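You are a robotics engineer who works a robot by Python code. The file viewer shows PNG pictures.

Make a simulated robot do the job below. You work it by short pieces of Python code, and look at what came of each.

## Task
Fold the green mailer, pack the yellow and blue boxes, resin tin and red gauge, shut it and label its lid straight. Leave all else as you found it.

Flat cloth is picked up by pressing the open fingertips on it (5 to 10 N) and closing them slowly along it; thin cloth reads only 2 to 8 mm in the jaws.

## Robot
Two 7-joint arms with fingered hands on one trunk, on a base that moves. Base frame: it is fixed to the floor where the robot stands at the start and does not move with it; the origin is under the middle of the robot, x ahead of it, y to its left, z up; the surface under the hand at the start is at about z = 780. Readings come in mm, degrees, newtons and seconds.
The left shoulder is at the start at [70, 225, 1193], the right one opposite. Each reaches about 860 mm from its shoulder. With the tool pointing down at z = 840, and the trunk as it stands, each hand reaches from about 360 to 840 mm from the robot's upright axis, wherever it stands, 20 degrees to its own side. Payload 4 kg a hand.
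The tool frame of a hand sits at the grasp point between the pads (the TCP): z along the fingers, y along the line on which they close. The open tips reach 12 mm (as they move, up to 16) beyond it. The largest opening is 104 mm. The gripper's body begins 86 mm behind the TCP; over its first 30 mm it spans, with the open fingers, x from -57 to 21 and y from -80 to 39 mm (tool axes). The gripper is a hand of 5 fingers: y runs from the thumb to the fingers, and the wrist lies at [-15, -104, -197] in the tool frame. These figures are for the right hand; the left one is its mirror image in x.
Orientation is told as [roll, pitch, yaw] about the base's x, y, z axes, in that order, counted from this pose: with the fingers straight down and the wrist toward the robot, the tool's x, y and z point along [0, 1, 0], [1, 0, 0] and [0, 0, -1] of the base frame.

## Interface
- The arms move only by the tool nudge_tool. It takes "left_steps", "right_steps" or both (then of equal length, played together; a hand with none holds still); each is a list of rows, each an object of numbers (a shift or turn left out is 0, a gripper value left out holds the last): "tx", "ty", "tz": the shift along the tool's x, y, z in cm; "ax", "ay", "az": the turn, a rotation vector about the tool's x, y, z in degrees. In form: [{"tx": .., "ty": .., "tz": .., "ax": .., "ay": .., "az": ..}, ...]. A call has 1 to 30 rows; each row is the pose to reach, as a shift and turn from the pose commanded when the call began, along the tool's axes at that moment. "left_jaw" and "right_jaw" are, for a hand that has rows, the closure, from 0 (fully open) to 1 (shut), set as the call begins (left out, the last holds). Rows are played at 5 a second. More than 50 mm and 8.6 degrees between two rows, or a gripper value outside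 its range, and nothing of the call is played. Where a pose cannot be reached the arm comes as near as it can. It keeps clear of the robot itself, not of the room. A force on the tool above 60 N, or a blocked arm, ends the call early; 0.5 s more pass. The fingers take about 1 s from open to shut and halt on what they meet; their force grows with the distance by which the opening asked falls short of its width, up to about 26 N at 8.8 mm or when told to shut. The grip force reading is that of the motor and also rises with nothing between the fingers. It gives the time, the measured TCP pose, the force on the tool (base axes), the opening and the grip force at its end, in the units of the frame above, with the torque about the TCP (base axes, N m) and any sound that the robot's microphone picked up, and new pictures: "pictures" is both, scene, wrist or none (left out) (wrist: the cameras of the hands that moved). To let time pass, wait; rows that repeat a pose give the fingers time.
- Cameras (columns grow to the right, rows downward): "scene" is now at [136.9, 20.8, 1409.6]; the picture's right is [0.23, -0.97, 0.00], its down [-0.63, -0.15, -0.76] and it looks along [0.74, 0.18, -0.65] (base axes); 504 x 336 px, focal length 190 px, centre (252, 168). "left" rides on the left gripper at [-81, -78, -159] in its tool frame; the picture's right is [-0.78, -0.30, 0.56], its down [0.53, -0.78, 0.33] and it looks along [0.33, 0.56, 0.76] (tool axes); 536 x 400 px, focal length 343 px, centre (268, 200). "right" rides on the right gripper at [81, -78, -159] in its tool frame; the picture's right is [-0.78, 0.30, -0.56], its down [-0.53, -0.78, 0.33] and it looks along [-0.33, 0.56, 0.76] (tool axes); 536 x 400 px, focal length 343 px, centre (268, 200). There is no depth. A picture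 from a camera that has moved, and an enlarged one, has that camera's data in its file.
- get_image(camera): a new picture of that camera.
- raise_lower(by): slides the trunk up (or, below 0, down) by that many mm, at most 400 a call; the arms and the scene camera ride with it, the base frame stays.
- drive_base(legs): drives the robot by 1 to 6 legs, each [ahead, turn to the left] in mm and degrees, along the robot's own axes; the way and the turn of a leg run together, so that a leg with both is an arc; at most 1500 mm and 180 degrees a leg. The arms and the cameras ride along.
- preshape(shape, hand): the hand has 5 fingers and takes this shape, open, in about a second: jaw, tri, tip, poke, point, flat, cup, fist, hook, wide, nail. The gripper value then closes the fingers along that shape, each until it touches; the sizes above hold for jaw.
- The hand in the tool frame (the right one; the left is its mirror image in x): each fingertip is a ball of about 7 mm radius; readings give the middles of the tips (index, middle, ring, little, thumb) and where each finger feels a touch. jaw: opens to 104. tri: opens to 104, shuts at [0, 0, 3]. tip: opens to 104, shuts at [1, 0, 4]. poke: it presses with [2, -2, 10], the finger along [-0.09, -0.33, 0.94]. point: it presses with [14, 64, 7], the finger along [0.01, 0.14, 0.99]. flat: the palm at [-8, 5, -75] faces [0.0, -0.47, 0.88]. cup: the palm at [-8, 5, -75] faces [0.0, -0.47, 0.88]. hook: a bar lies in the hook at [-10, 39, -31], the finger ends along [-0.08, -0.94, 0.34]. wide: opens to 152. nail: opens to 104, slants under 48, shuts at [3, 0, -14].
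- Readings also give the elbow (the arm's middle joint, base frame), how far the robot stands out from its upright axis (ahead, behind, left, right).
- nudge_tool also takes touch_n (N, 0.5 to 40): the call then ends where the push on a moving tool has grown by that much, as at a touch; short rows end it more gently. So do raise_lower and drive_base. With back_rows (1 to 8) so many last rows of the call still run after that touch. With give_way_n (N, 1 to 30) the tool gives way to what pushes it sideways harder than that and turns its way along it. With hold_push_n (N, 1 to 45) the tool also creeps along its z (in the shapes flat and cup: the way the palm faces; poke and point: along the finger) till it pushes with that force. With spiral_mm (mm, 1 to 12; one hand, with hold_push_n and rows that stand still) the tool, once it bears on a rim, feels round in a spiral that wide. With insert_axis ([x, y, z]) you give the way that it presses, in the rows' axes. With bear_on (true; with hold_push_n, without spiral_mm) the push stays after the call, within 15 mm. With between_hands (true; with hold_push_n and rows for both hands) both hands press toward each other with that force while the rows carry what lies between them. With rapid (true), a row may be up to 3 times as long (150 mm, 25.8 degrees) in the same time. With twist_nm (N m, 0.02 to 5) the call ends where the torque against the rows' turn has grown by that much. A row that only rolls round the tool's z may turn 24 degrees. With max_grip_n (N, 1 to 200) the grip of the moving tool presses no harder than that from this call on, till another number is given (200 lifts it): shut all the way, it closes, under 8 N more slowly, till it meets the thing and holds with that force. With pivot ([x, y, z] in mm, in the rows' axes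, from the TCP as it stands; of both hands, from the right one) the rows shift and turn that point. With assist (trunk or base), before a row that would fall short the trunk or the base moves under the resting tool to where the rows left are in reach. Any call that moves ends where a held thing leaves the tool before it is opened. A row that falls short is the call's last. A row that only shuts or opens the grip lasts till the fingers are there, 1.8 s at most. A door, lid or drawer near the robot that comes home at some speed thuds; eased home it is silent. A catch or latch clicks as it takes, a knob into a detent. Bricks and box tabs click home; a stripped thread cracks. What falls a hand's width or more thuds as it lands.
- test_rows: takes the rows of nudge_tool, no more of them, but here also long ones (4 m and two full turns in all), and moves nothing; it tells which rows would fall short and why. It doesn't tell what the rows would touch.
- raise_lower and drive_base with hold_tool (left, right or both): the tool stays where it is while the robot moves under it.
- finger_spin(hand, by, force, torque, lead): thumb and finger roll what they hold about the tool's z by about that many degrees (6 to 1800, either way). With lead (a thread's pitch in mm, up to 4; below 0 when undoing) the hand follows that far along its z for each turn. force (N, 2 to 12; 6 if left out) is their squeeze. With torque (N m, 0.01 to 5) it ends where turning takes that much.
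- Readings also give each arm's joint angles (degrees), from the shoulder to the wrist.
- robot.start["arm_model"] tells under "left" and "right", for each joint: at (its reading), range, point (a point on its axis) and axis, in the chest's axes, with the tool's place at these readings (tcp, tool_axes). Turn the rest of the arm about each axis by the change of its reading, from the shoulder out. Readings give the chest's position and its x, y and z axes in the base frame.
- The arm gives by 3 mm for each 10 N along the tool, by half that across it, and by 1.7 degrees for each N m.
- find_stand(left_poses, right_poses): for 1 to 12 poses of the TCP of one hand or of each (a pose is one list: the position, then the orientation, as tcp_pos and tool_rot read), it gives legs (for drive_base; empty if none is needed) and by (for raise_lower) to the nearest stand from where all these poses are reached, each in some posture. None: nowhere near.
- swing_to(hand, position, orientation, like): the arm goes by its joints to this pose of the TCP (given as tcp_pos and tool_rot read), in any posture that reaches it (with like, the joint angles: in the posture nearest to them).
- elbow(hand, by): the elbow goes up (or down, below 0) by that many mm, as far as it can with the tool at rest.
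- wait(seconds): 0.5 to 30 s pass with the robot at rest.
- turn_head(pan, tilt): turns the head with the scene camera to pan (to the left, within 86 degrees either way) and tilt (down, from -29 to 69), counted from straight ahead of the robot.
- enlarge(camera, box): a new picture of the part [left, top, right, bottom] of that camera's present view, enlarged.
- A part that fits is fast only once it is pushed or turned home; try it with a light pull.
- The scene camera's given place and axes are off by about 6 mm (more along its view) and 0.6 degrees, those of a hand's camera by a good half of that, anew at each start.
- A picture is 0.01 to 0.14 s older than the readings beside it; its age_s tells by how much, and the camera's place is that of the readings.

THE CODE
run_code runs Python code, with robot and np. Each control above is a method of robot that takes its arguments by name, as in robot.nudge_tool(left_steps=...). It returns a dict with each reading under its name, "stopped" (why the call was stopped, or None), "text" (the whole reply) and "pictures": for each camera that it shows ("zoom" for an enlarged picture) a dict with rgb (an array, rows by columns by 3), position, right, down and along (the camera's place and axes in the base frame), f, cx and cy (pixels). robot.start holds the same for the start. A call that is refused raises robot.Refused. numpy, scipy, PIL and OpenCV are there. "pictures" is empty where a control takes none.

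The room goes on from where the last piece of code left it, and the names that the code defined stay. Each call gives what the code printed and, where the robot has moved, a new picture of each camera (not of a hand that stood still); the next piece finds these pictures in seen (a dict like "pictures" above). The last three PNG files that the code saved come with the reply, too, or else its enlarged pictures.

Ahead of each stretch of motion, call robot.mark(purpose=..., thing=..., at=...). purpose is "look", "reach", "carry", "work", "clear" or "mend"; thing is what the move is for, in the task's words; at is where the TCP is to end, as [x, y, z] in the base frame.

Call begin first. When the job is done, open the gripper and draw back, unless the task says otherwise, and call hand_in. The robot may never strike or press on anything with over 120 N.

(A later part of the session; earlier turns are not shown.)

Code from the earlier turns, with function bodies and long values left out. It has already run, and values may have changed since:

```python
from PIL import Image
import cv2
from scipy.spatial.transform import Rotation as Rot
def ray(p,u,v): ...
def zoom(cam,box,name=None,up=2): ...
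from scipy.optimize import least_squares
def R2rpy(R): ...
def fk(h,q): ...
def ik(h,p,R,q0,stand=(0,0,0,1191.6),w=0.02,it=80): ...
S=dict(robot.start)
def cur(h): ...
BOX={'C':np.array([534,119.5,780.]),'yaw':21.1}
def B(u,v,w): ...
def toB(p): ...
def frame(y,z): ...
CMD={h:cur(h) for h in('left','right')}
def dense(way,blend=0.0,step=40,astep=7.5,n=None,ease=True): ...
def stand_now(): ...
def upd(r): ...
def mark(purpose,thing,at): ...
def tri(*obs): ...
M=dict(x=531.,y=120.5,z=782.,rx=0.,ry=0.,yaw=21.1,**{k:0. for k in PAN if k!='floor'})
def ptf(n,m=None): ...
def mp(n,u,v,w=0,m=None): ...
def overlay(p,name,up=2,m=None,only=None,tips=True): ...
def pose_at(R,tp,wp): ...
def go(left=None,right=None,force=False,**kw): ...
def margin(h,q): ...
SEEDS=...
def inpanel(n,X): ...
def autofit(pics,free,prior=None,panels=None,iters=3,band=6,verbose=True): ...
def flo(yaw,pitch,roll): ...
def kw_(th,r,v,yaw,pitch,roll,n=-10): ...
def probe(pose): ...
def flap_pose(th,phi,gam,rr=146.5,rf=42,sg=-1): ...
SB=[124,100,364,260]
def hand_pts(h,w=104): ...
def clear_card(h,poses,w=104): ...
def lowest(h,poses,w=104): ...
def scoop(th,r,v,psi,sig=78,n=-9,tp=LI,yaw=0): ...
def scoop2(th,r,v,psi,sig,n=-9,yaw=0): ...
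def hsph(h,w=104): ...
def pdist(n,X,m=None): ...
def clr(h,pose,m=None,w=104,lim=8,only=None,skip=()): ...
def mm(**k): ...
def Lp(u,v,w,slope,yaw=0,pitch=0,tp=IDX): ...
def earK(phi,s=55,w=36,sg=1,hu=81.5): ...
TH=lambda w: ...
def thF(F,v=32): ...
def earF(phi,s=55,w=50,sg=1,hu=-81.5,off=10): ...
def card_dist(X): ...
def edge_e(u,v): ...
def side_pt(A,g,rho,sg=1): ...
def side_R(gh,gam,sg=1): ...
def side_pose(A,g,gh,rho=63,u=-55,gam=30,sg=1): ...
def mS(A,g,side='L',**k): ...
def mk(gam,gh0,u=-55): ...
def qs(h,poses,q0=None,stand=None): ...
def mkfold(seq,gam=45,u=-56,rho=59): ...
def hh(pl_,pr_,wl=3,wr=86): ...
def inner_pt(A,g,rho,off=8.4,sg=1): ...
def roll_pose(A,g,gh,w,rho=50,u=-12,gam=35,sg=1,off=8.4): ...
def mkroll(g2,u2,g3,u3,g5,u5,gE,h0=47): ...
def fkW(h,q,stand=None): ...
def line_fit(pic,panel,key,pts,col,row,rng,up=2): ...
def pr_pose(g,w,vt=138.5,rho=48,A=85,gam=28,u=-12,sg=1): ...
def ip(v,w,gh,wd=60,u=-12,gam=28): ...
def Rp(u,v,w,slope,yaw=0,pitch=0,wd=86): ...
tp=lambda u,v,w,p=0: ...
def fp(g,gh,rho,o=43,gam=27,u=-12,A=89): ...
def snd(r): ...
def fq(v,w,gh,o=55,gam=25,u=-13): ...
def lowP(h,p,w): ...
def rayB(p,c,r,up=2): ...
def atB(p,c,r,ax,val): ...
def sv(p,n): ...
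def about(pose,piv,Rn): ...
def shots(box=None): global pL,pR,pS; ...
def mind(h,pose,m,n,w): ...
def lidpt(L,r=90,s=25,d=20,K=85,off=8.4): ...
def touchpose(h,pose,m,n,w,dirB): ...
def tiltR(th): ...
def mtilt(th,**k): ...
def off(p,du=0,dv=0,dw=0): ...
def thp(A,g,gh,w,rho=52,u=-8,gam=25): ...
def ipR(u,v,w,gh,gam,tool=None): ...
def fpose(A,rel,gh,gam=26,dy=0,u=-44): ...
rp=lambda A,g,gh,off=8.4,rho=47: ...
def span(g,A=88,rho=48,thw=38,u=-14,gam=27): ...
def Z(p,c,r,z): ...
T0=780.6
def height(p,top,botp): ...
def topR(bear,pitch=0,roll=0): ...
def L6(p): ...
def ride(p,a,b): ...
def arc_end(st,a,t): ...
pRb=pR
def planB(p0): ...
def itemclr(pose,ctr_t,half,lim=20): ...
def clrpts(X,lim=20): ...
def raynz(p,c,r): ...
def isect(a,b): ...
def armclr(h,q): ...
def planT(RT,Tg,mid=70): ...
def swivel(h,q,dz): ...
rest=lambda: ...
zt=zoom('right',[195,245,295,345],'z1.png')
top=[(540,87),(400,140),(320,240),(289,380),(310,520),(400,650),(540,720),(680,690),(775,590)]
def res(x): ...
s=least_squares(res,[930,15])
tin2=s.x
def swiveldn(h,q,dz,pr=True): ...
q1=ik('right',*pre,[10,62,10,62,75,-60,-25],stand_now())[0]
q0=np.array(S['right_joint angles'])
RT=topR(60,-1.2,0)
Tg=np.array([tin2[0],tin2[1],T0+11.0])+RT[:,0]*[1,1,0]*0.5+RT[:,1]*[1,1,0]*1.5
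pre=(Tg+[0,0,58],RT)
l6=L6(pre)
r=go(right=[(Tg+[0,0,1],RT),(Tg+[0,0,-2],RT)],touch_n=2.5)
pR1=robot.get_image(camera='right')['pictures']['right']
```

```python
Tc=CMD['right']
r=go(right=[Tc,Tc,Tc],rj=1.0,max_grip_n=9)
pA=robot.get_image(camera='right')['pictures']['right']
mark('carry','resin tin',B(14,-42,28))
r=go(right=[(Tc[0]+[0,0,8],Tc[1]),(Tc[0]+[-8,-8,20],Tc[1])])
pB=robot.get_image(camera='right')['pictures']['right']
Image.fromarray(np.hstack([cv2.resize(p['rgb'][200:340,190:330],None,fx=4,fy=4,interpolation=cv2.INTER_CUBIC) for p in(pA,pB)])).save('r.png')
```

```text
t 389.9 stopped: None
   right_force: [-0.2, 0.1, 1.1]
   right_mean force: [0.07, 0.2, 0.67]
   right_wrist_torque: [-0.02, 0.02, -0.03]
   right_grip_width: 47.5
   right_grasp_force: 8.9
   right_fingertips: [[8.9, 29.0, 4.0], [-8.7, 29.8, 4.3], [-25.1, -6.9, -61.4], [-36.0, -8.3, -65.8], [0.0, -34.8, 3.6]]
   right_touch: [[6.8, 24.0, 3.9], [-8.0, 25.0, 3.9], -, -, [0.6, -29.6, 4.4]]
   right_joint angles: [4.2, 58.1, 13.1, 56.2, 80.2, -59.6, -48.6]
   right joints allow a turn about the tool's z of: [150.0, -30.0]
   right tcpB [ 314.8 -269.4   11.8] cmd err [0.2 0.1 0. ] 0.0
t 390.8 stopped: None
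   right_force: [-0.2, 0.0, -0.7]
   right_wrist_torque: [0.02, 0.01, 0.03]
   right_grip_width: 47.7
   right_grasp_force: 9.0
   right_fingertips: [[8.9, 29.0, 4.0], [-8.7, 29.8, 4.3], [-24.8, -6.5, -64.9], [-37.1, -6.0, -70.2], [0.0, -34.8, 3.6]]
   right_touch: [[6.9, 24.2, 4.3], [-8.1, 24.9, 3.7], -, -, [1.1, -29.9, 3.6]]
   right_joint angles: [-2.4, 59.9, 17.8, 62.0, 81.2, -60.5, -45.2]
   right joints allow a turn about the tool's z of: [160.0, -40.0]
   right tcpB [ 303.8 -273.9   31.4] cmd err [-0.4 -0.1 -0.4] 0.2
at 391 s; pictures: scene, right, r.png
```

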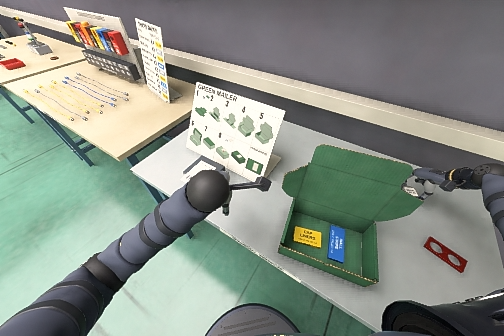

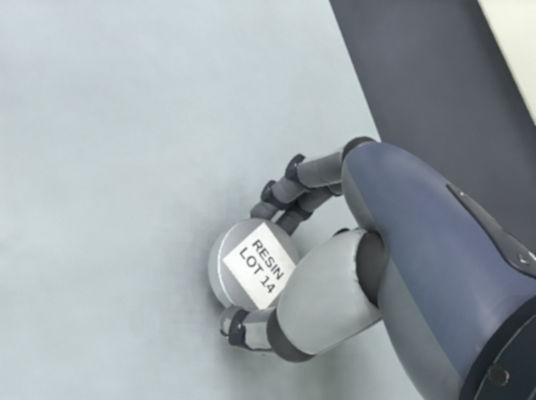

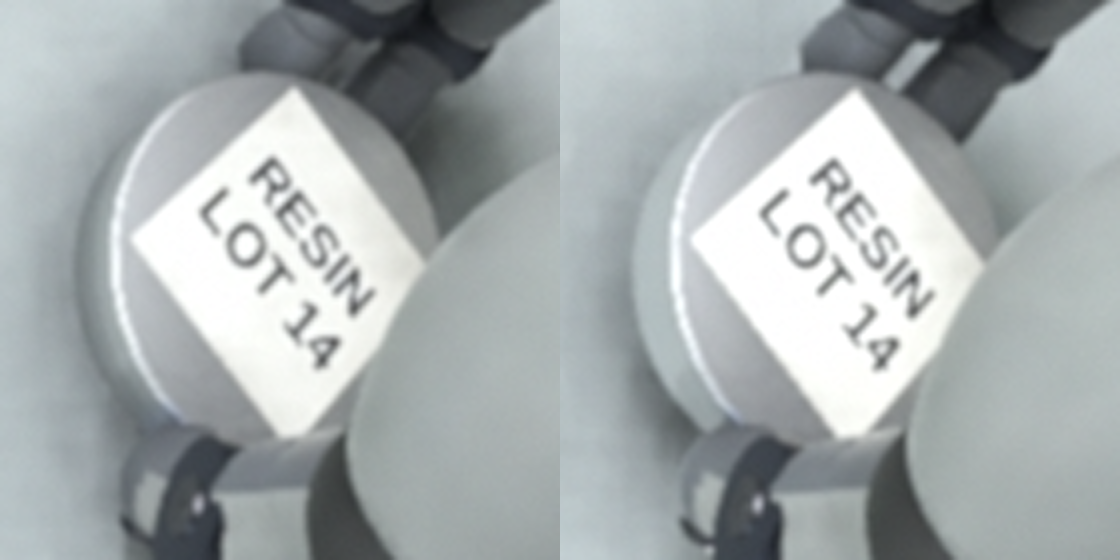

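```python
RTp=topR(BOX['yaw']+88,-1.2,0)
wy=[CMD['right'],(B(160,-290,62),topR(80,-1.2,0)),(B(25,-268,100),topR(100,-1.2,0)),(B(0,-175,112),RTp),(B(8,-40,108),RTp),(B(13,-39,60),RTp),(B(13,-39,33),RTp)]
c7=dense(wy,blend=0.7,step=40)
ring=np.array([[27.7*np.cos(a),-3+27.7*np.sin(a),z] for a in np.linspace(0,6.28,24) for z in(1,12)])
o,w=qs('right',c7)
bad=[(toB(p[0]).round().tolist(),clr('right',p,w=50,lim=15),clrpts(p[0]+ring@p[1].T,15)) for p in c7]
print([b for b in bad if b[1] or b[2]],o[-1].round(),w,len(c7))
if not [b for b in bad if b[1] or b[2]]:
    r=go(right=c7)
    if not r['stopped']:
        r=go(right=[(B(13,-39,28),RTp),(B(13,-39,23.5),RTp)],touch_n=2.5)
pR1=robot.get_image(camera='right')['pictures']['right'];sv(pR1,'r.png')
```

```text
[] [-37.  51.  19. 126.  76. -64. -45.] 0.05575709618876697 16
t 394.5 stopped: None
   right_force: [0.2, 0.1, -0.6]
   right_wrist_torque: [-0.02, 0.01, -0.02]
   right_grip_width: 47.6
   right_grasp_force: 8.8
   right_fingertips: [[8.9, 29.0, 4.0], [-8.7, 29.8, 4.3], [-24.8, -3.8, -64.5], [-37.1, -6.0, -70.2], [0.0, -34.8, 3.6]]
   right_touch: [[7.0, 24.2, 3.4], [-8.4, 24.9, 2.3], -, -, [1.5, -30.3, 3.8]]
   right_joint angles: [-32.1, 43.2, 20.8, 126.3, 73.1, -72.2, -46.6]
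   right joints allow a turn about the tool's z of: [100.0, -190.0]
   right tcpB [ 12.6 -38.2  34.2] cmd err [-0.4  0.8  1.2] 0.5
t 395.7 stopped: stopped in row 2 (right hand): the force on the tool changed by as much as was asked; the commanded pose now lies on the row's line, as far along as the tool got
   right_force: [-0.4, 0.3, 0.7]
   right_wrist_torque: [-0.04, -0.01, 0.0]
   right_grip_width: 47.6
   right_grasp_force: 8.9
   right_fingertips: [[8.9, 29.0, 4.0], [-8.7, 29.8, 4.3], [-24.8, -3.8, -64.5], [-37.1, -6.0, -70.2], [1.6, -34.8, 3.2]]
   right_touch: [[7.0, 23.6, 3.2], [-7.9, 24.6, 2.9], -, -, [1.2, -30.0, 4.6]]
   right_joint angles: [-32.0, 42.9, 19.9, 125.5, 72.5, -71.5, -47.3]
   right joints allow a turn about the tool's z of: [100.0, -190.0]
   stopped in row 2 (right hand): the force on the tool changed by as much as was asked; the commanded pose now lies on the row's line, as far along as the tool got
   right tcpB [ 13.7 -38.   28.1] cmd err [0. 0. 0.] 0.0
at 396 s; pictures: scene, right, r.png
```

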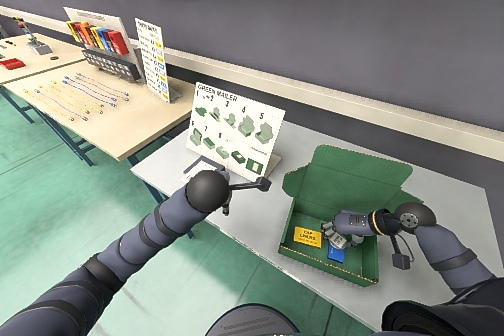

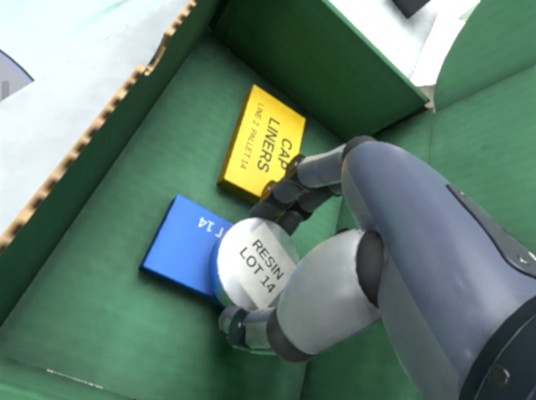

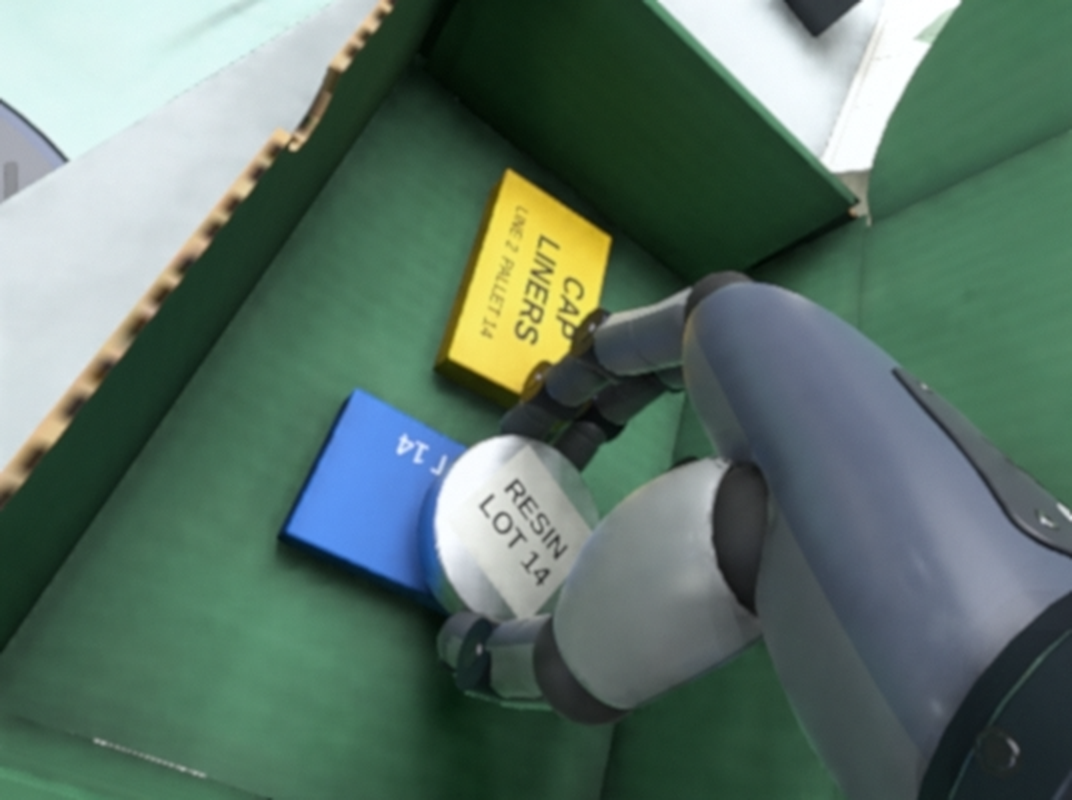

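```python
print(len(SEEDS))
def PP(n,m,p,Rf):
    R,t=ptf(n,m);return R@np.array(p,float)+t,R@Rf
def tuckpose(t,beta,s=46,v=-90,lid=0,K=None,lead=0):
    m=mm(tuck=t+lead,lid=lid,K=K or M['K']);b=np.radians(beta)
    R=PP('tuck',m,[318+s,v,0],frame([0,0,-1],[-np.sin(b),np.cos(b),0]))[1]
    return PP('tuck',mm(tuck=t,lid=lid,K=K or M['K']),[318+s,v,0],np.eye(3))[0],R
def sidepose(h,L,r=115,s=35,d=97,tilt=35,wd=44,K=None,sw=0):
    "thumb tip on the dust flap's outer face; y tilted inward; sw swings the wrist along the lid toward the hinge"
    sg=1 if h=='left' else -1;n='dL' if sg>0 else 'dR'
    m=mm(lid=L,K=K or M['K'],**{n:d});X=mp(n,158.5+r,sg*(115.5+s),-8.6,m);a=np.radians(tilt)
    Rf=frame([0,-sg*np.sin(a),-np.cos(a)],[0,-sg*np.cos(a),np.sin(a)])
    Rf=Rot.from_rotvec(np.array([0,0,1.])*sg*np.radians(sw)).as_matrix()@Rf
    R=ptf('lid',m)[0]@Rf
    return pose_at(R,TH(wd),X)
S1=(70.5,0.8,24.5,1192.6)
def bestseq(h,poses,stand):
    out=[]
    for s in SEEDS:
        q,e,ea,_=ik(h,*poses[len(poses)//2],s,stand,it=60)
        if e>1 or ea>1: continue
        k=len(poses)//2
        a,w1=qs(h,poses[k:],q,stand);b,w2=qs(h,poses[:k][::-1],q,stand);o=np.r_[b[::-1],a]
        out.append((min(margin(h,x) for x in o)-10*max(w1,w2,0.3)+3,o))
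    out.sort(key=lambda x:-x[0]);return out
for beta in (0,20,40,60):
    ps=[tuckpose(t,beta,lead=t*0.15) for t in np.linspace(0,100,11)]
    b=bestseq('right',ps,S1)
    print('beta',beta,clr('right',ps[-1],mm(tuck=100),w=3,lim=15,skip=('tuck',)))
    for sc,o in b[:2]: print('  ',round(sc),o[0].round(),o[5].round(),o[-1].round())
for h in('right','left'):
  for sw in (0,25):
    ps=[sidepose(h,L,sw=sw) for L in np.linspace(0,68,9)]
    b=bestseq(h,ps,S1);print(h,sw,toB(ps[0][0]+ps[0][1]@[0,-104,-197]).round(),clr(h,ps[-1],mm(lid=68,dL=97,dR=97,tuck=55),w=44,lim=15))
    for sc,o in b[:2]: print('  ',round(sc),o[0].round(),o[4].round(),o[-1].round())
```

```text
6
beta 0 lid:L 12(335,-105) dR:P1 4(306,-199)
   9 [ 40.  58. -48. 100. 145. -20.  14.] [ 19.  28. -10.  85. 148. -57. -54.] [  36.   17.   -7.   53.  143. -106. -106.]
   8 [ 21.  29.  -4. 100.  93. -50.  43.] [ 19.   8.  13.  85. 119. -72. -38.] [  36.   15.   -3.   53.  140. -107. -104.]
beta 20 lid:L 14(332,-118)
   23 [ 71.  65. -77. 103. 120. -20.  40.] [ 11.  33.  -8. 103. 134. -35. -50.] [  22.   12.    5.   70.  141.  -91. -112.]
   20 [ 34.  47. -24. 103.  89. -47.  52.] [ 10.  20.   4. 103. 114. -47. -38.] [  23.    6.   14.   70.  132.  -95. -107.]
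beta 40 
   24 [ 40.  35. -15. 105.  67. -77.  52.] [ 12.  52. -24. 118.  71.  -0.  10.] [ 29.  45. -56.  82.  30.  73.  10.]
   24 [ 40.  35. -15. 105.  67. -77.  52.] [  5.  30.  -3. 118.  83. -25. -15.] [  12.    1.   15.   82.  136.  -80. -119.]
beta 60 F:cam -6(-176,-99) eFR:cam 6(-176,-129) oR:cam 7(-85,-221) sR:cam 2(-85,-231) iR:cam 2(-85,-192)
   14 [ 65.  48. -49. 105.  69. -73.  60.] [ 13.  50. -26. 129. -11. -29.  77.] [  4.  -6.  13.  90. -37.  67.  43.]
   14 [ 52.  35. -26. 105.  58. -89.  52.] [  6.  35. -13. 129.  13. -29.  42.] [ 3. 14. -8. 90. -8. 59. 22.]
right 0 [ 114. -326.  191.] lid:M 2(262,-84) eFR:T 13(-171,-183) dR:T 0(273,-150) oR:T 11(-31,-221) sR:T 9(-31,-211) iR:T 9(-31,-192)
   24 [ 40.  25. -16.  53. 119. -90.   5.] [ 26.  27.  -8.  72. 119. -88. -23.] [ 15.  25.  -1.  79. 116. -91. -58.]
   24 [ 45.  34. -38.  53. 140. -82.  -2.] [ 31.  39. -29.  72. 138. -77. -31.] [ 19.  38. -21.  79. 134. -79. -67.]
right 25 [ 107. -306.  104.] lid:M 2(278,-83) eFR:T 13(-171,-183) dR:T 0(273,-150) oR:T1 10(-27,-222) sR:T 9(-31,-211) iR:T 9(-31,-192)
   6 [ 42.  24. -34.  38. 156. -92. -12.] [  39.   26.  -31.   45.  150. -103.  -41.] [  36.   28.  -30.   51.  139. -109.  -74.]
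   3 [ 39.  15.  -3.  38. 127. -99.  -4.] [  35.   15.   -2.   45.  125. -111.  -32.] [  34.   24.  -21.   51.  132. -112.  -71.]
left 0 [114. 326. 191.] lid:M 2(262,84) eFL:T 13(-171,183) dL:T 0(273,150) oL:T 11(-31,221) sL:T 9(-31,211) iL:T 9(-31,192)
   33 [ 46.  21. -39.  56. 131. -74.   2.] [ 33.  26. -32.  75. 127. -69. -26.] [ 23.  25. -27.  82. 123. -71. -61.]
   32 [ 41.  13. -18.  55. 111. -83.   7.] [ 28.  15. -14.  75. 109. -81. -20.] [ 18.  14. -10.  82. 107. -83. -56.]
left 25 [107. 306. 104.] lid:M 2(278,83) eFL:T 13(-171,183) dL:T 0(273,150) oL:T1 10(-27,222) sL:T 9(-31,211) iL:T 9(-31,192)
   15 [ 43.  12. -34.  39. 149. -84. -13.] [ 40.  14. -33.  46. 143. -94. -42.] [  37.   16.  -34.   52.  133. -100.  -73.]
   8 [ 40.   6. -14.  39. 129. -89.  -8.] [  37.    7.  -14.   46.  126. -100.  -36.] [  34.    8.  -16.   52.  117. -107.  -68.]
at 396 s; pictures: none, as the robot has not moved
```

```python
Rup=(B(-5,-45,122),RTp)
mark('clear','resin tin',Rup[0])
p0=CMD['right']
r=go(right=[p0],rj=1-74/104,quiet=True);print(S['right_grip_width'],S['right_force'])
c8=dense([p0,(B(12,-38,90),RTp),Rup],blend=0.5,step=40)
r=go(right=c8,rj=1-78/104,quiet=True);print(r['stopped'],toB(cur('right')[0]))
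sn=stand_now()[:3]
for t in np.linspace(0,1,7):
    st=np.array(sn)*(1-t)+np.array(S1[:3])*t
    pl=ride(cur('left'),sn,st); pr=ride(Rup,sn,st)
    print(round(t,2),toB(pl[0]).round(),clr('left',pl,w=62,lim=30),'|',toB(pr[0]).round(),clr('right',pr,w=78,lim=30))
pR1=robot.get_image(camera='right')['pictures']['right'];sv(pR1,'r.png')
```

```text
74.9 [0.2, -0.3, -0.4]
None [ -6.  -45.1 121.4]
0.0 [-49. 305. 151.]  | [ -5. -45. 122.] 
0.17 [-41. 269. 151.]  | [-28. -84. 122.] 
0.33 [-35. 231. 151.]  | [ -53. -122.  122.] 
0.5 [-33. 191. 151.]  | [ -82. -159.  122.] sR:M 29(-58,-214) iR:M 29(-58,-172)
0.67 [-34. 150. 151.]  | [-113. -194.  122.] 
0.83 [-38. 109. 151.]  | [-148. -227.  122.] 
1.0 [-46.  67. 151.]  | [-185. -257.  122.]
at 398 s; pictures: scene, right, r.png
```

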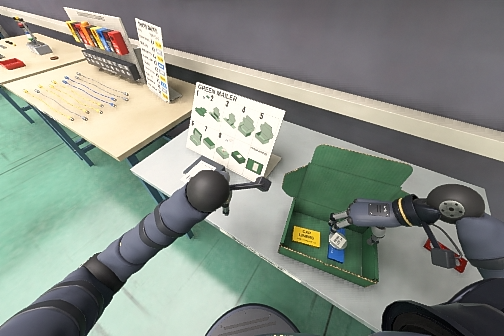

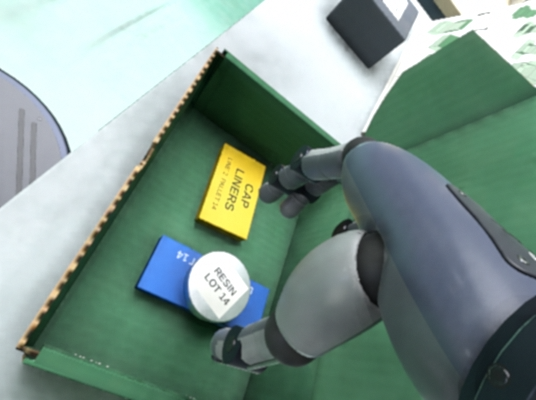

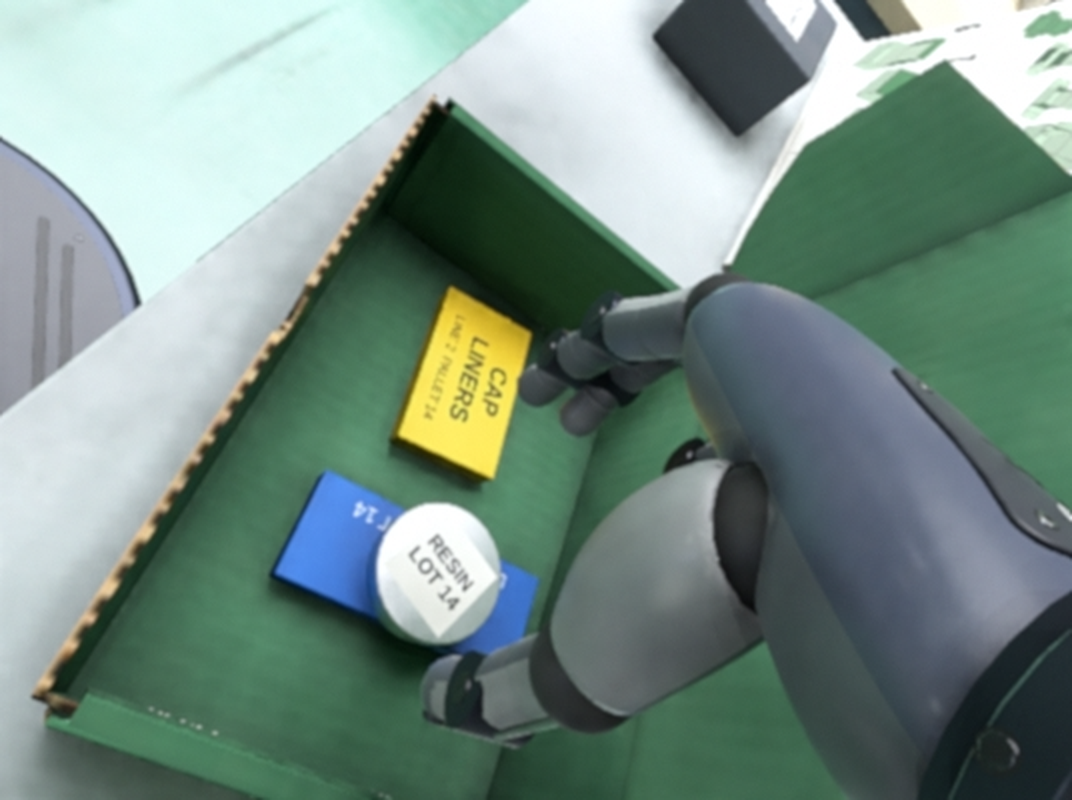

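```python
mark('reach','red gauge',[769,-143,792])
r=robot.drive_base(legs=[[-70,-30]],hold_tool='left');upd(r)
for h in('left','right'): CMD[h]=cur(h)
print(r['stopped'],S['robot x, y, heading'],S['chest position'],toB(cur('right')[0]),S['right_tool_rot'],toB(cur('left')[0]),S['left_joint angles'],S['right_joint angles'],S['t'])
pS=zoom('scene',SB,None);overlay(pS,'s.png')
zg=zoom('scene',[305,158,353,190],'z1.png')
```

```text
None [71.8, 0.9, 25.0] [70.8, -0.3, 1196.2] [-182.1 -255.1  120.7] [-0.2, 1.4, 81.3] [-49.8 306.6 149.3] [24.7, 40.2, -29.9, 135.3, 17.0, -114.3, 67.8] [-35.3, 46.9, 35.4, 137.5, 82.3, -80.9, -37.9] 403.6
at 404 s; pictures: scene, right, s.png, z1.png
```

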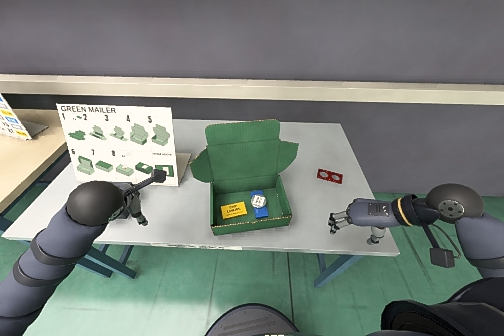

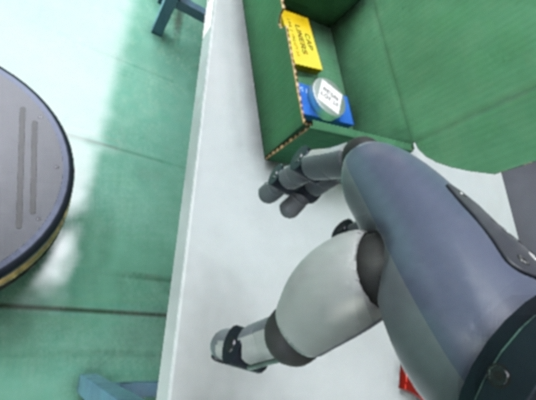

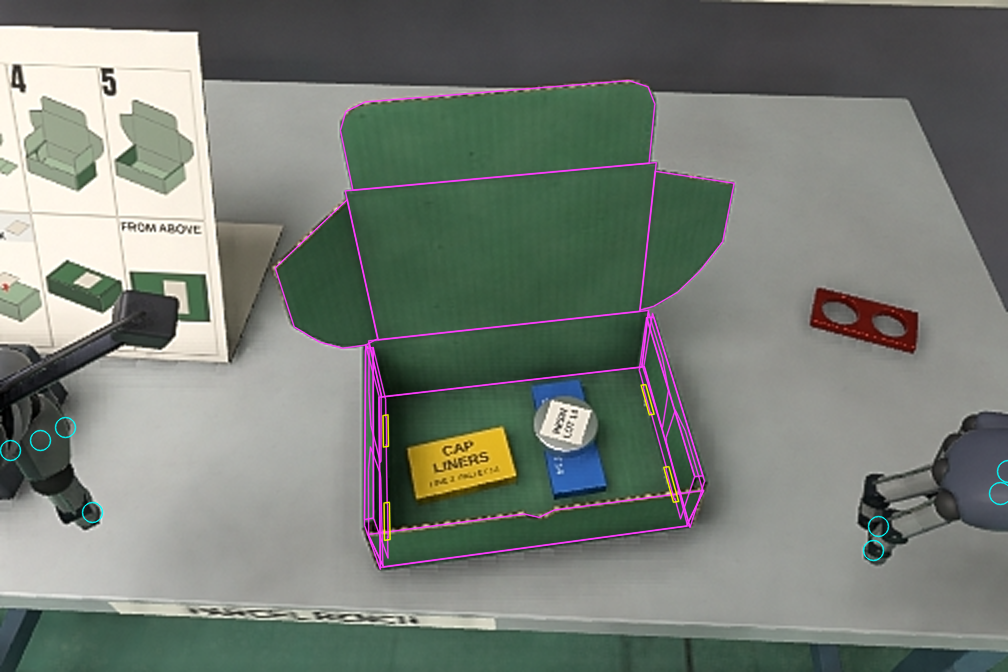

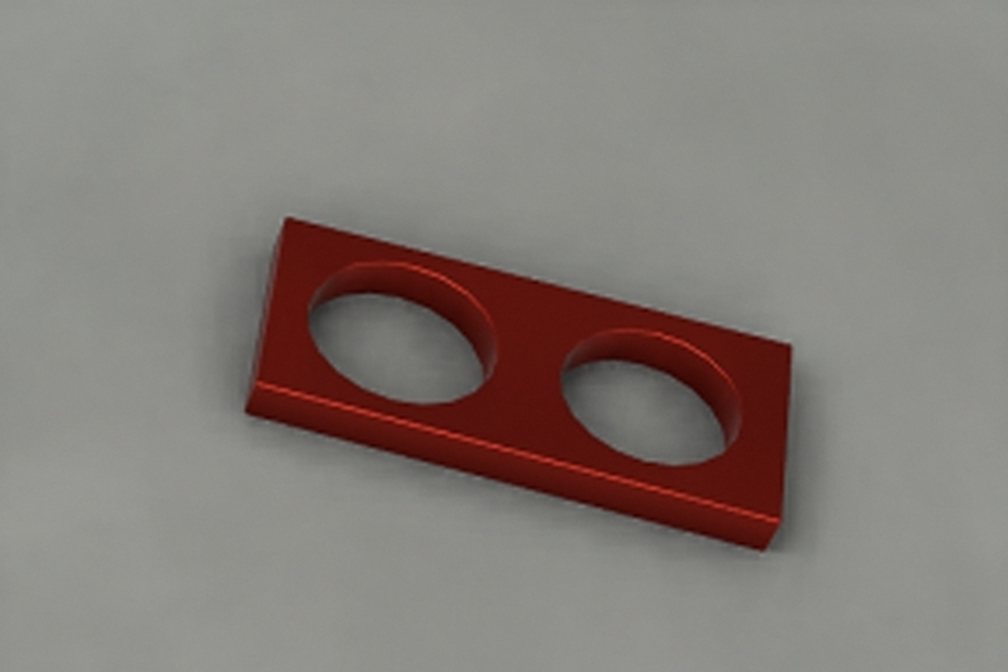

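```python
bl=Z(zg,245,411,T0);br=Z(zg,765,550,T0);print(bl,br)
for h in (9,11,13):
    c=[Z(zg,a,b,T0+h) for a,b in [(258,383),(780,521),(793,345),(287,217)]];print(h,[x.round(1).tolist() for x in c],np.mean(c,0).round(1))
print('right cam',[Z(pRb,c,r,T0+11).round(1).tolist() for c,r in [(66,430),(128,560)]])
print(zg['position'])
```

```text
[752.7 -92.2 780.6] [ 742.9 -191.2  780.6]
9 [[752.6, -92.5, 789.6], [743.1, -191.0, 789.6], [790.2, -195.7, 789.6], [799.6, -96.8, 789.6]] [ 771.4 -144.   789.6]
11 [[750.8, -92.0, 791.6], [741.3, -190.2, 791.6], [788.2, -195.0, 791.6], [797.6, -96.3, 791.6]] [ 769.5 -143.4  791.6]
13 [[749.0, -91.6, 793.6], [739.5, -189.4, 793.6], [786.3, -194.2, 793.6], [795.6, -95.8, 793.6]] [ 767.6 -142.8  793.6]
right cam [[752.1, -91.6, 791.6], [798.2, -97.0, 791.6]]
[ 196.2   41.9 1401.3]
at 404 s; pictures: none, as the robot has not moved
```

```python
h1=Z(zg,404,333,T0+9);h2=Z(zg,652,397,T0+9)
wl=Z(zg,497,355,T0+9);wr=Z(zg,561,376,T0+9)
print(h1,h2,wl,wr,np.linalg.norm(wl-wr))
Gc=(wl+wr)/2;gb=84.4
RG=topR(gb)
Gpre=(np.array([Gc[0],Gc[1],T0+48]),RG)
c9=dense([CMD['right'],(Gpre[0]+[-60,-5,45],RG),Gpre],blend=0.7,step=46)
o,w=qs('right',c9+[(Gpre[0]-[0,0,50],RG)]);print(o[-1].round(),w,[clr('right',p,w=104,lim=20) for p in c9])
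r=robot.preshape(shape='nail',hand='right');upd(r);print(S['right_fingertips'],S['right_grip_width'])
r=go(right=c9,rj=1-25/104)
pR1=robot.get_image(camera='right')['pictures']['right'];sv(pR1,'r.png')
```

```text
[ 773.5 -120.4  789.6] [ 768.9 -168.   789.6] [ 772.3 -138.4  789.6] [ 769.9 -150.7  789.6] 12.510230624310301
[ 37.  42. -20.  51.  81. -77. -78.] 0.09314696142912067 ['', '', '', '', '', '', '', '']
[[-0.1, 57.6, 2.2], [-9.4, -4.3, -43.3], [-24.6, -6.5, -55.5], [-37.5, -7.8, -62.1], [0.3, -59.8, 0.8]] 96.6
t 406.8 stopped: None
   right_force: [0.4, -0.1, -0.2]
   right_wrist_torque: [-0.02, 0.01, 0.0]
   right_grip_width: 25.1
   right_grasp_force: 0.0
   right_fingertips: [[1.8, 18.9, -13.9], [-9.9, -3.9, -47.2], [-24.6, -6.5, -55.5], [-37.5, -7.8, -62.1], [2.0, -20.7, -14.6]]
   right_joint angles: [37.9, 44.3, -16.9, 58.5, 80.0, -82.0, -71.9]
   right joints allow a turn about the tool's z of: [220.0, -40.0]
   right tcpB [ 103.  -357.9   46.7] cmd err [-2.3 -1.1 -1.3] 0.4
at 407 s; pictures: scene, right, r.png
```

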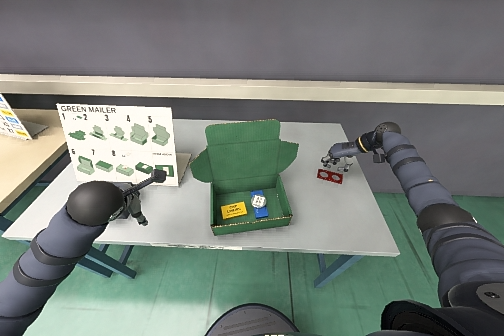

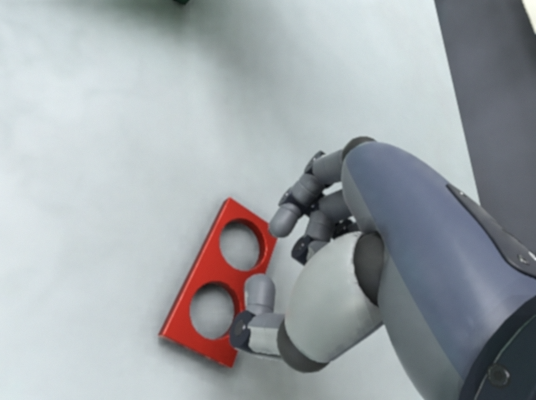

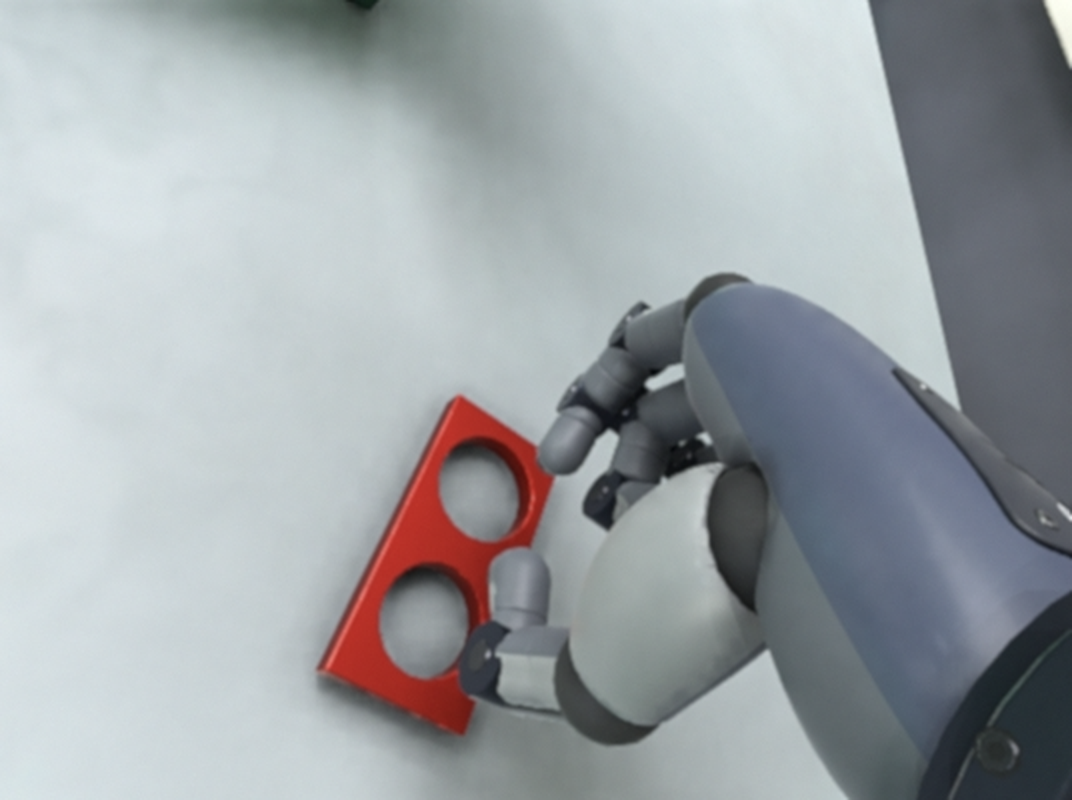

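```python
zr=zoom('right',[150,180,330,380],'z1.png');zs=zoom('scene',[312,145,366,190],'s.png')
```

```text
at 407 s; pictures: z1.png, s.png
```

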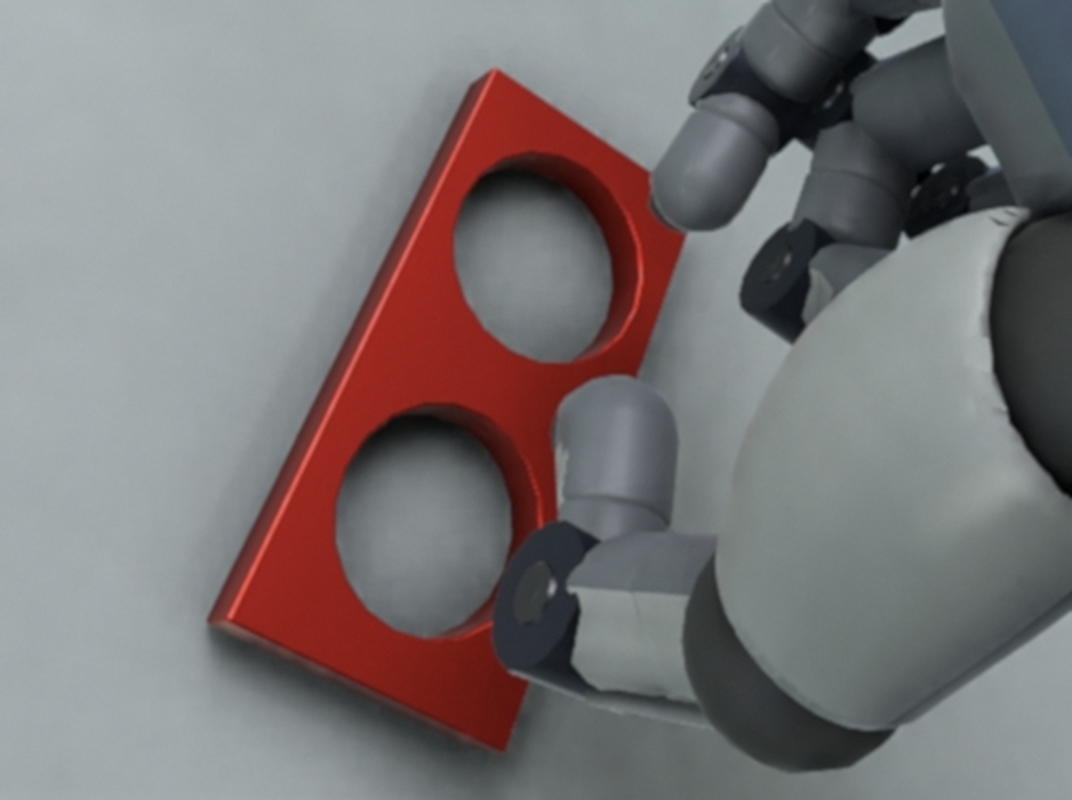

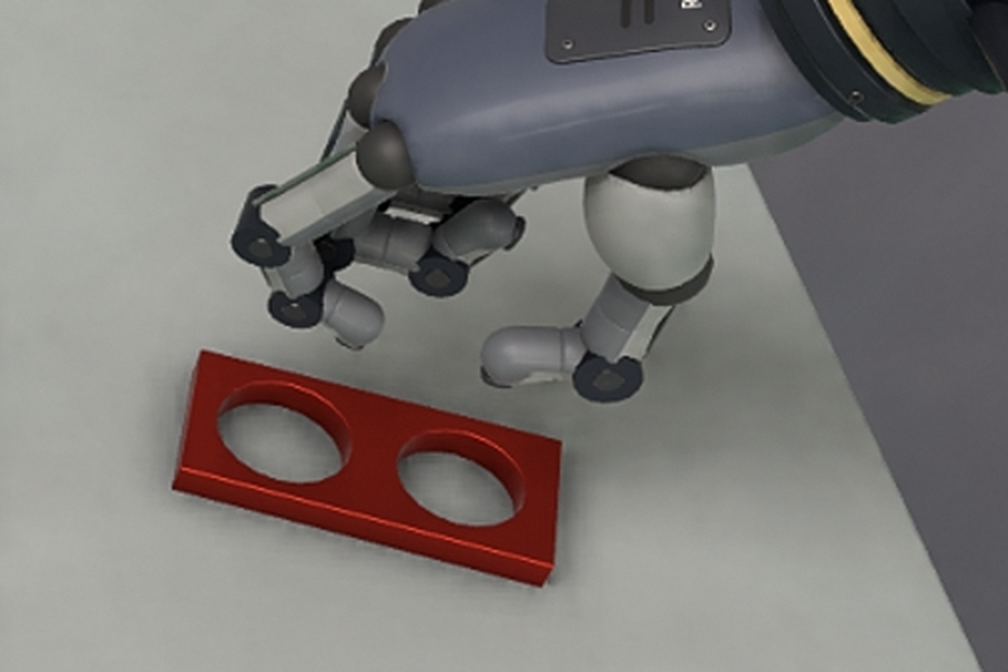

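```python
P,R=cur('right')
for nm,a,b in [('thumb IP',(535,592),(607,378)),('index DIP',(712,68),(295,308)),('thumb tip',(615,432),(511,355)),('index tip',(700,186),(358,319)),('corner near left',(495,70),(181,467)),('near right',(225,622),(553,566))]:
    X,e=tri((zr,a[0]/2,a[1]/2),(zs,b[0]/2,b[1]/2));print(nm,((X-P)@R).round(1),X.round(1),e)
for nm,a in [('thumb IP',(535,592)),('index DIP',(712,68))]:
    o,d=ray(zr,a[0]/2,a[1]/2);o=(o-P)@R;d=d@R
    print(nm,[(o+d*(x-o[0])/d[0]).round(1).tolist() for x in (9,11,13)])
def circ(p,pts,z):
    X=np.array([Z(p,c,r,z)[:2] for c,r in pts]);s=least_squares(lambda x:np.linalg.norm(X-x[:2],axis=1)-x[2],[*X.mean(0),18]);return s.x,np.abs(s.fun).max()
H1=circ(zr,[(530,152),(610,190),(642,270),(620,335),(555,363),(480,325),(453,240),(475,177)],T0+9)
H2=circ(zr,[(440,403),(510,440),(542,515),(500,610),(430,637),(365,605),(335,520),(365,437)],T0+9)
print(H1,H2)
print([Z(zr,c,r,T0+9).round(1) for c,r in [(495,70),(225,622),(505,750)]])
```

```text
thumb IP [  7.9 -41.1 -19.5] [ 757.8 -186.6  846.8] [np.float64(1.9), np.float64(1.9)]
index DIP [  5.7  37.1 -14.4] [ 767.2 -109.   841.7] [np.float64(2.0), np.float64(2.0)]
thumb tip [  2.  -18.5 -13.8] [ 765.7 -164.6  841.1] [np.float64(1.6), np.float64(1.6)]
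index tip [  0.4  20.4 -11.5] [ 771.  -126.1  838.8] [np.float64(1.6), np.float64(1.6)]
corner near left [19.6 51.2 41.3] [754.5 -93.6 786.1] [np.float64(1.2), np.float64(1.2)]
near right [ 22.2 -48.3  38.8] [ 742.7 -192.5  788.5] [np.float64(1.5), np.float64(1.5)]
thumb IP [[9.0, -42.2, -18.4], [11.0, -43.2, -22.3], [13.0, -44.2, -26.3]]
index DIP [[9.0, 33.3, -16.9], [11.0, 30.2, -20.9], [13.0, 27.1, -24.9]]
(array([ 772.4, -123.8,   18.5]), np.float64(0.2219536991505393)) (array([ 767.2, -170.6,   16.9]), np.float64(0.4741103569452818))
[array([752.2, -96.7, 789.6]), array([ 741.3, -193.8,  789.6]), array([ 787.7, -198.1,  789.6])]
at 407 s; pictures: none, as the robot has not moved
```

```python
RG=topR(-5.9)
Gc=np.array([770.3,-146.5,T0])
mark('reach','red gauge',Gc+[0,0,-6])
Gp=(Gc+[0,0,27]-RG[:,0]*1.5,RG)
c9=dense([CMD['right'],Gp],step=40,astep=8.4)
o,w=qs('right',c9);print(o[-1].round(),w,len(c9),[clr('right',p,w=54,lim=20) for p in c9][-1])
r=go(right=c9,rj=1-54/104)
zr=zoom('right',[150,170,330,390],'z1.png');zs=zoom('scene',[305,145,365,195],'s.png')
```

```text
[ 18.  37. -10.  91.  16. -74.  40.] 0.024262866261188315 12 table:M 16
t 409.7 stopped: None
   right_force: [0.1, -0.1, -0.1]
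   right_wrist_torque: [0.03, 0.02, 0.03]
   right_grip_width: 53.4
   right_grasp_force: 0.0
   right_fingertips: [[-0.1, 34.1, -10.3], [-9.9, -3.9, -47.2], [-25.7, -6.9, -55.9], [-37.5, -7.8, -62.1], [0.5, -34.5, -11.3]]
   right_joint angles: [17.5, 36.5, -8.6, 91.6, 15.5, -74.2, 39.2]
   right joints allow a turn about the tool's z of: [120.0, -120.0]
   right tcpB [ 102.4 -359.    28. ] cmd err [-0.7  0.6  1. ] 0.1
at 410 s; pictures: scene, right, z1.png, s.png
```

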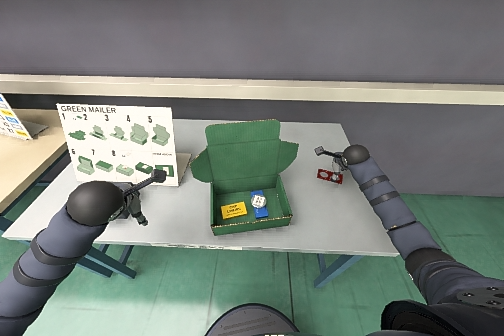

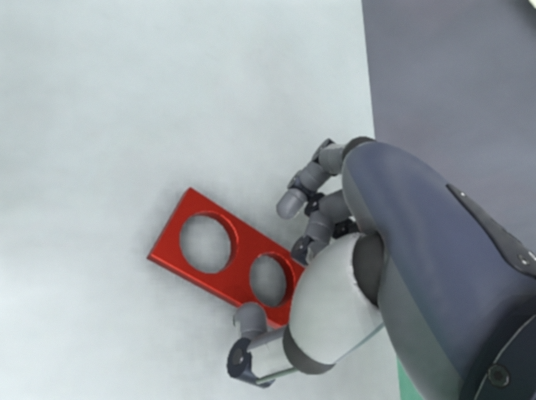

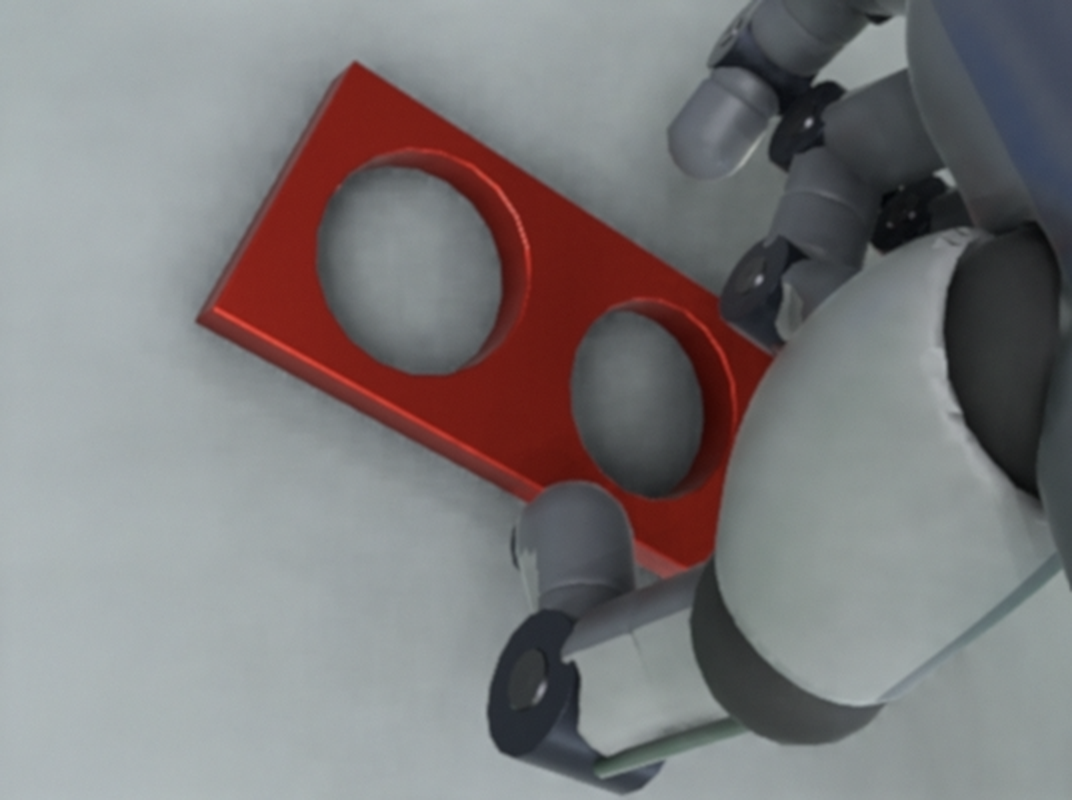

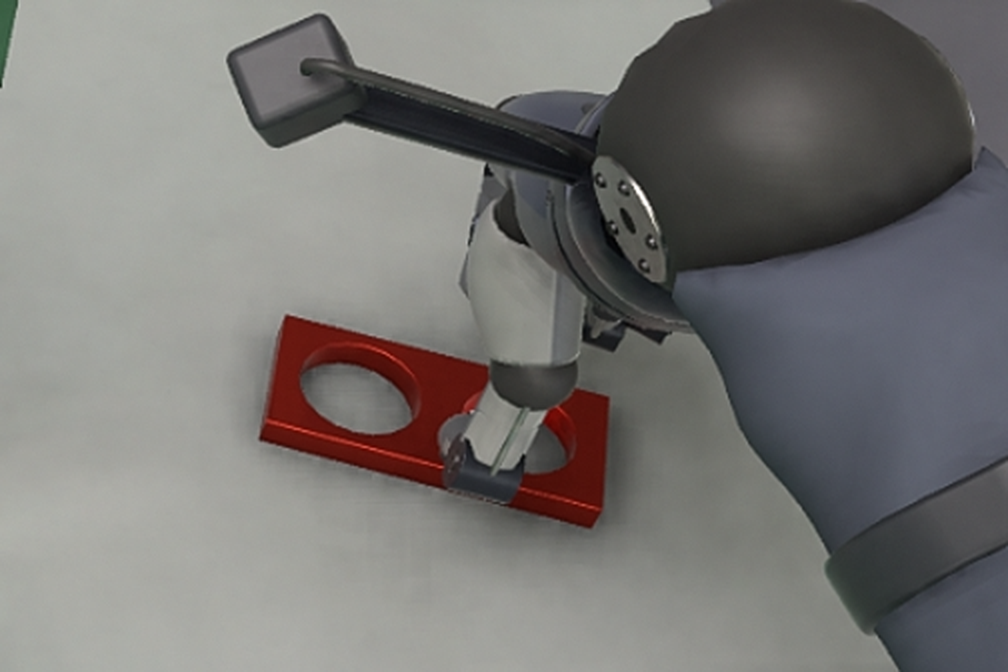

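```python
P,R=cur('right')
T_=lambda X:((X-P)@R).round(1)
for z in (T0+9,T0+11):
    print('far edge',[T_(Z(zr,c,r,z)) for c,r in [(356,61),(715,296)]],'near edge',[T_(Z(zr,c,r,z)) for c,r in [(215,306),(540,487),(685,567)]])
print('bottom near',[T_(Z(zr,c,r,T0)) for c,r in [(197,322),(525,502),(660,577)]])
H1=circ(zr,[(410,148),(495,182),(531,265),(508,340),(435,375),(355,343),(317,258),(345,175)],T0+9)
H2=circ(zr,[(645,298),(710,330),(737,405),(715,470),(655,498),(595,465),(571,390),(595,322)],T0+9)
print(T_(np.r_[H1[0][:2],T0+9]),H1,T_(np.r_[H2[0][:2],T0+9]),H2)
for nm,a,t in [('index',(706,142),S['right_fingertips'][0]),('thumb',(572,533),S['right_fingertips'][4])]:
    o,d=ray(zr,a[0]/2,a[1]/2);o=(o-P)@R;d=d@R;print(nm,(o+d*(t[2]-o[2])/d[2]).round(1),t)
X,e=tri((zr,215/2,306/2),(zs,266/2,420/2));print(X,e)
```

```text
far edge [array([52.4, 25.2, 19. ]), array([-24.4,  24.4,  19. ])] near edge [array([ 53. , -20.9,  19. ]), array([ -4.3, -21.6,  19. ]), array([-33.9, -21.8,  19. ])]
far edge [array([52.8, 24. , 17. ]), array([-23.3,  23.2,  17. ])] near edge [array([ 53.3, -21.5,  17. ]), array([ -3.3, -22.2,  17. ]), array([-32.6, -22.5,  17. ])]
bottom near [array([ 52.7, -21.2,  28. ]), array([ -7. , -21.9,  28. ]), array([-35.5, -22.4,  28. ])]
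[27.5  2.1 19. ] (array([ 774.2, -120.6,   18.4]), np.float64(0.16836574667659576)) [-19.2   1.8  19. ] (array([ 769.1, -167. ,   17. ]), np.float64(0.45292620232855896))
index [  2.8  30.  -10.3] [-0.1, 34.1, -10.3]
thumb [  3.7 -34.8 -11.3] [0.5, -34.5, -11.3]
[754.4 -92.8 788. ] [np.float64(0.4), np.float64(0.4)]
at 410 s; pictures: none, as the robot has not moved
```

```python
p0=CMD['right'][0]+RG@[1.3,1.6,0]
pz=lambda w:(np.array([p0[0],p0[1],T0+w]),RG)
r=go(right=[pz(16),pz(8)],quiet=True);print(cur('right')[0],S['right_force'])
r=go(right=[pz(3),pz(-2),pz(-6)],touch_n=3)
zr=zoom('right',[150,170,330,390],'z1.png')
```

```text
[ 771.5 -148.   787.9] [0.0, 0.5, -0.6]
t 411.8 stopped: stopped in row 3 (right hand): the force on the tool changed by as much as was asked; the commanded pose now lies on the row's line, as far along as the tool got
   right_force: [0.5, 0.1, 1.7]
   right_wrist_torque: [0.0, -0.04, 0.02]
   right_grip_width: 54.0
   right_grasp_force: 0.0
   right_fingertips: [[0.3, 33.9, -8.6], [-9.9, -3.9, -47.2], [-25.7, -6.9, -55.9], [-37.5, -7.8, -62.1], [0.5, -34.5, -11.3]]
   right_touch: [[3.4, 33.0, -1.2], -, -, -, -]
   right_joint angles: [16.9, 34.9, -9.5, 87.6, 13.8, -69.7, 39.2]
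   right joints allow a turn about the tool's z of: [120.0, -120.0]
   stopped in row 3 (right hand): the force on the tool changed by as much as was asked; the commanded pose now lies on the row's line, as far along as the tool got
   right tcpB [ 106.4 -360.2   -2.4] cmd err [0. 0. 0.] 0.0
at 412 s; pictures: scene, right, z1.png
```

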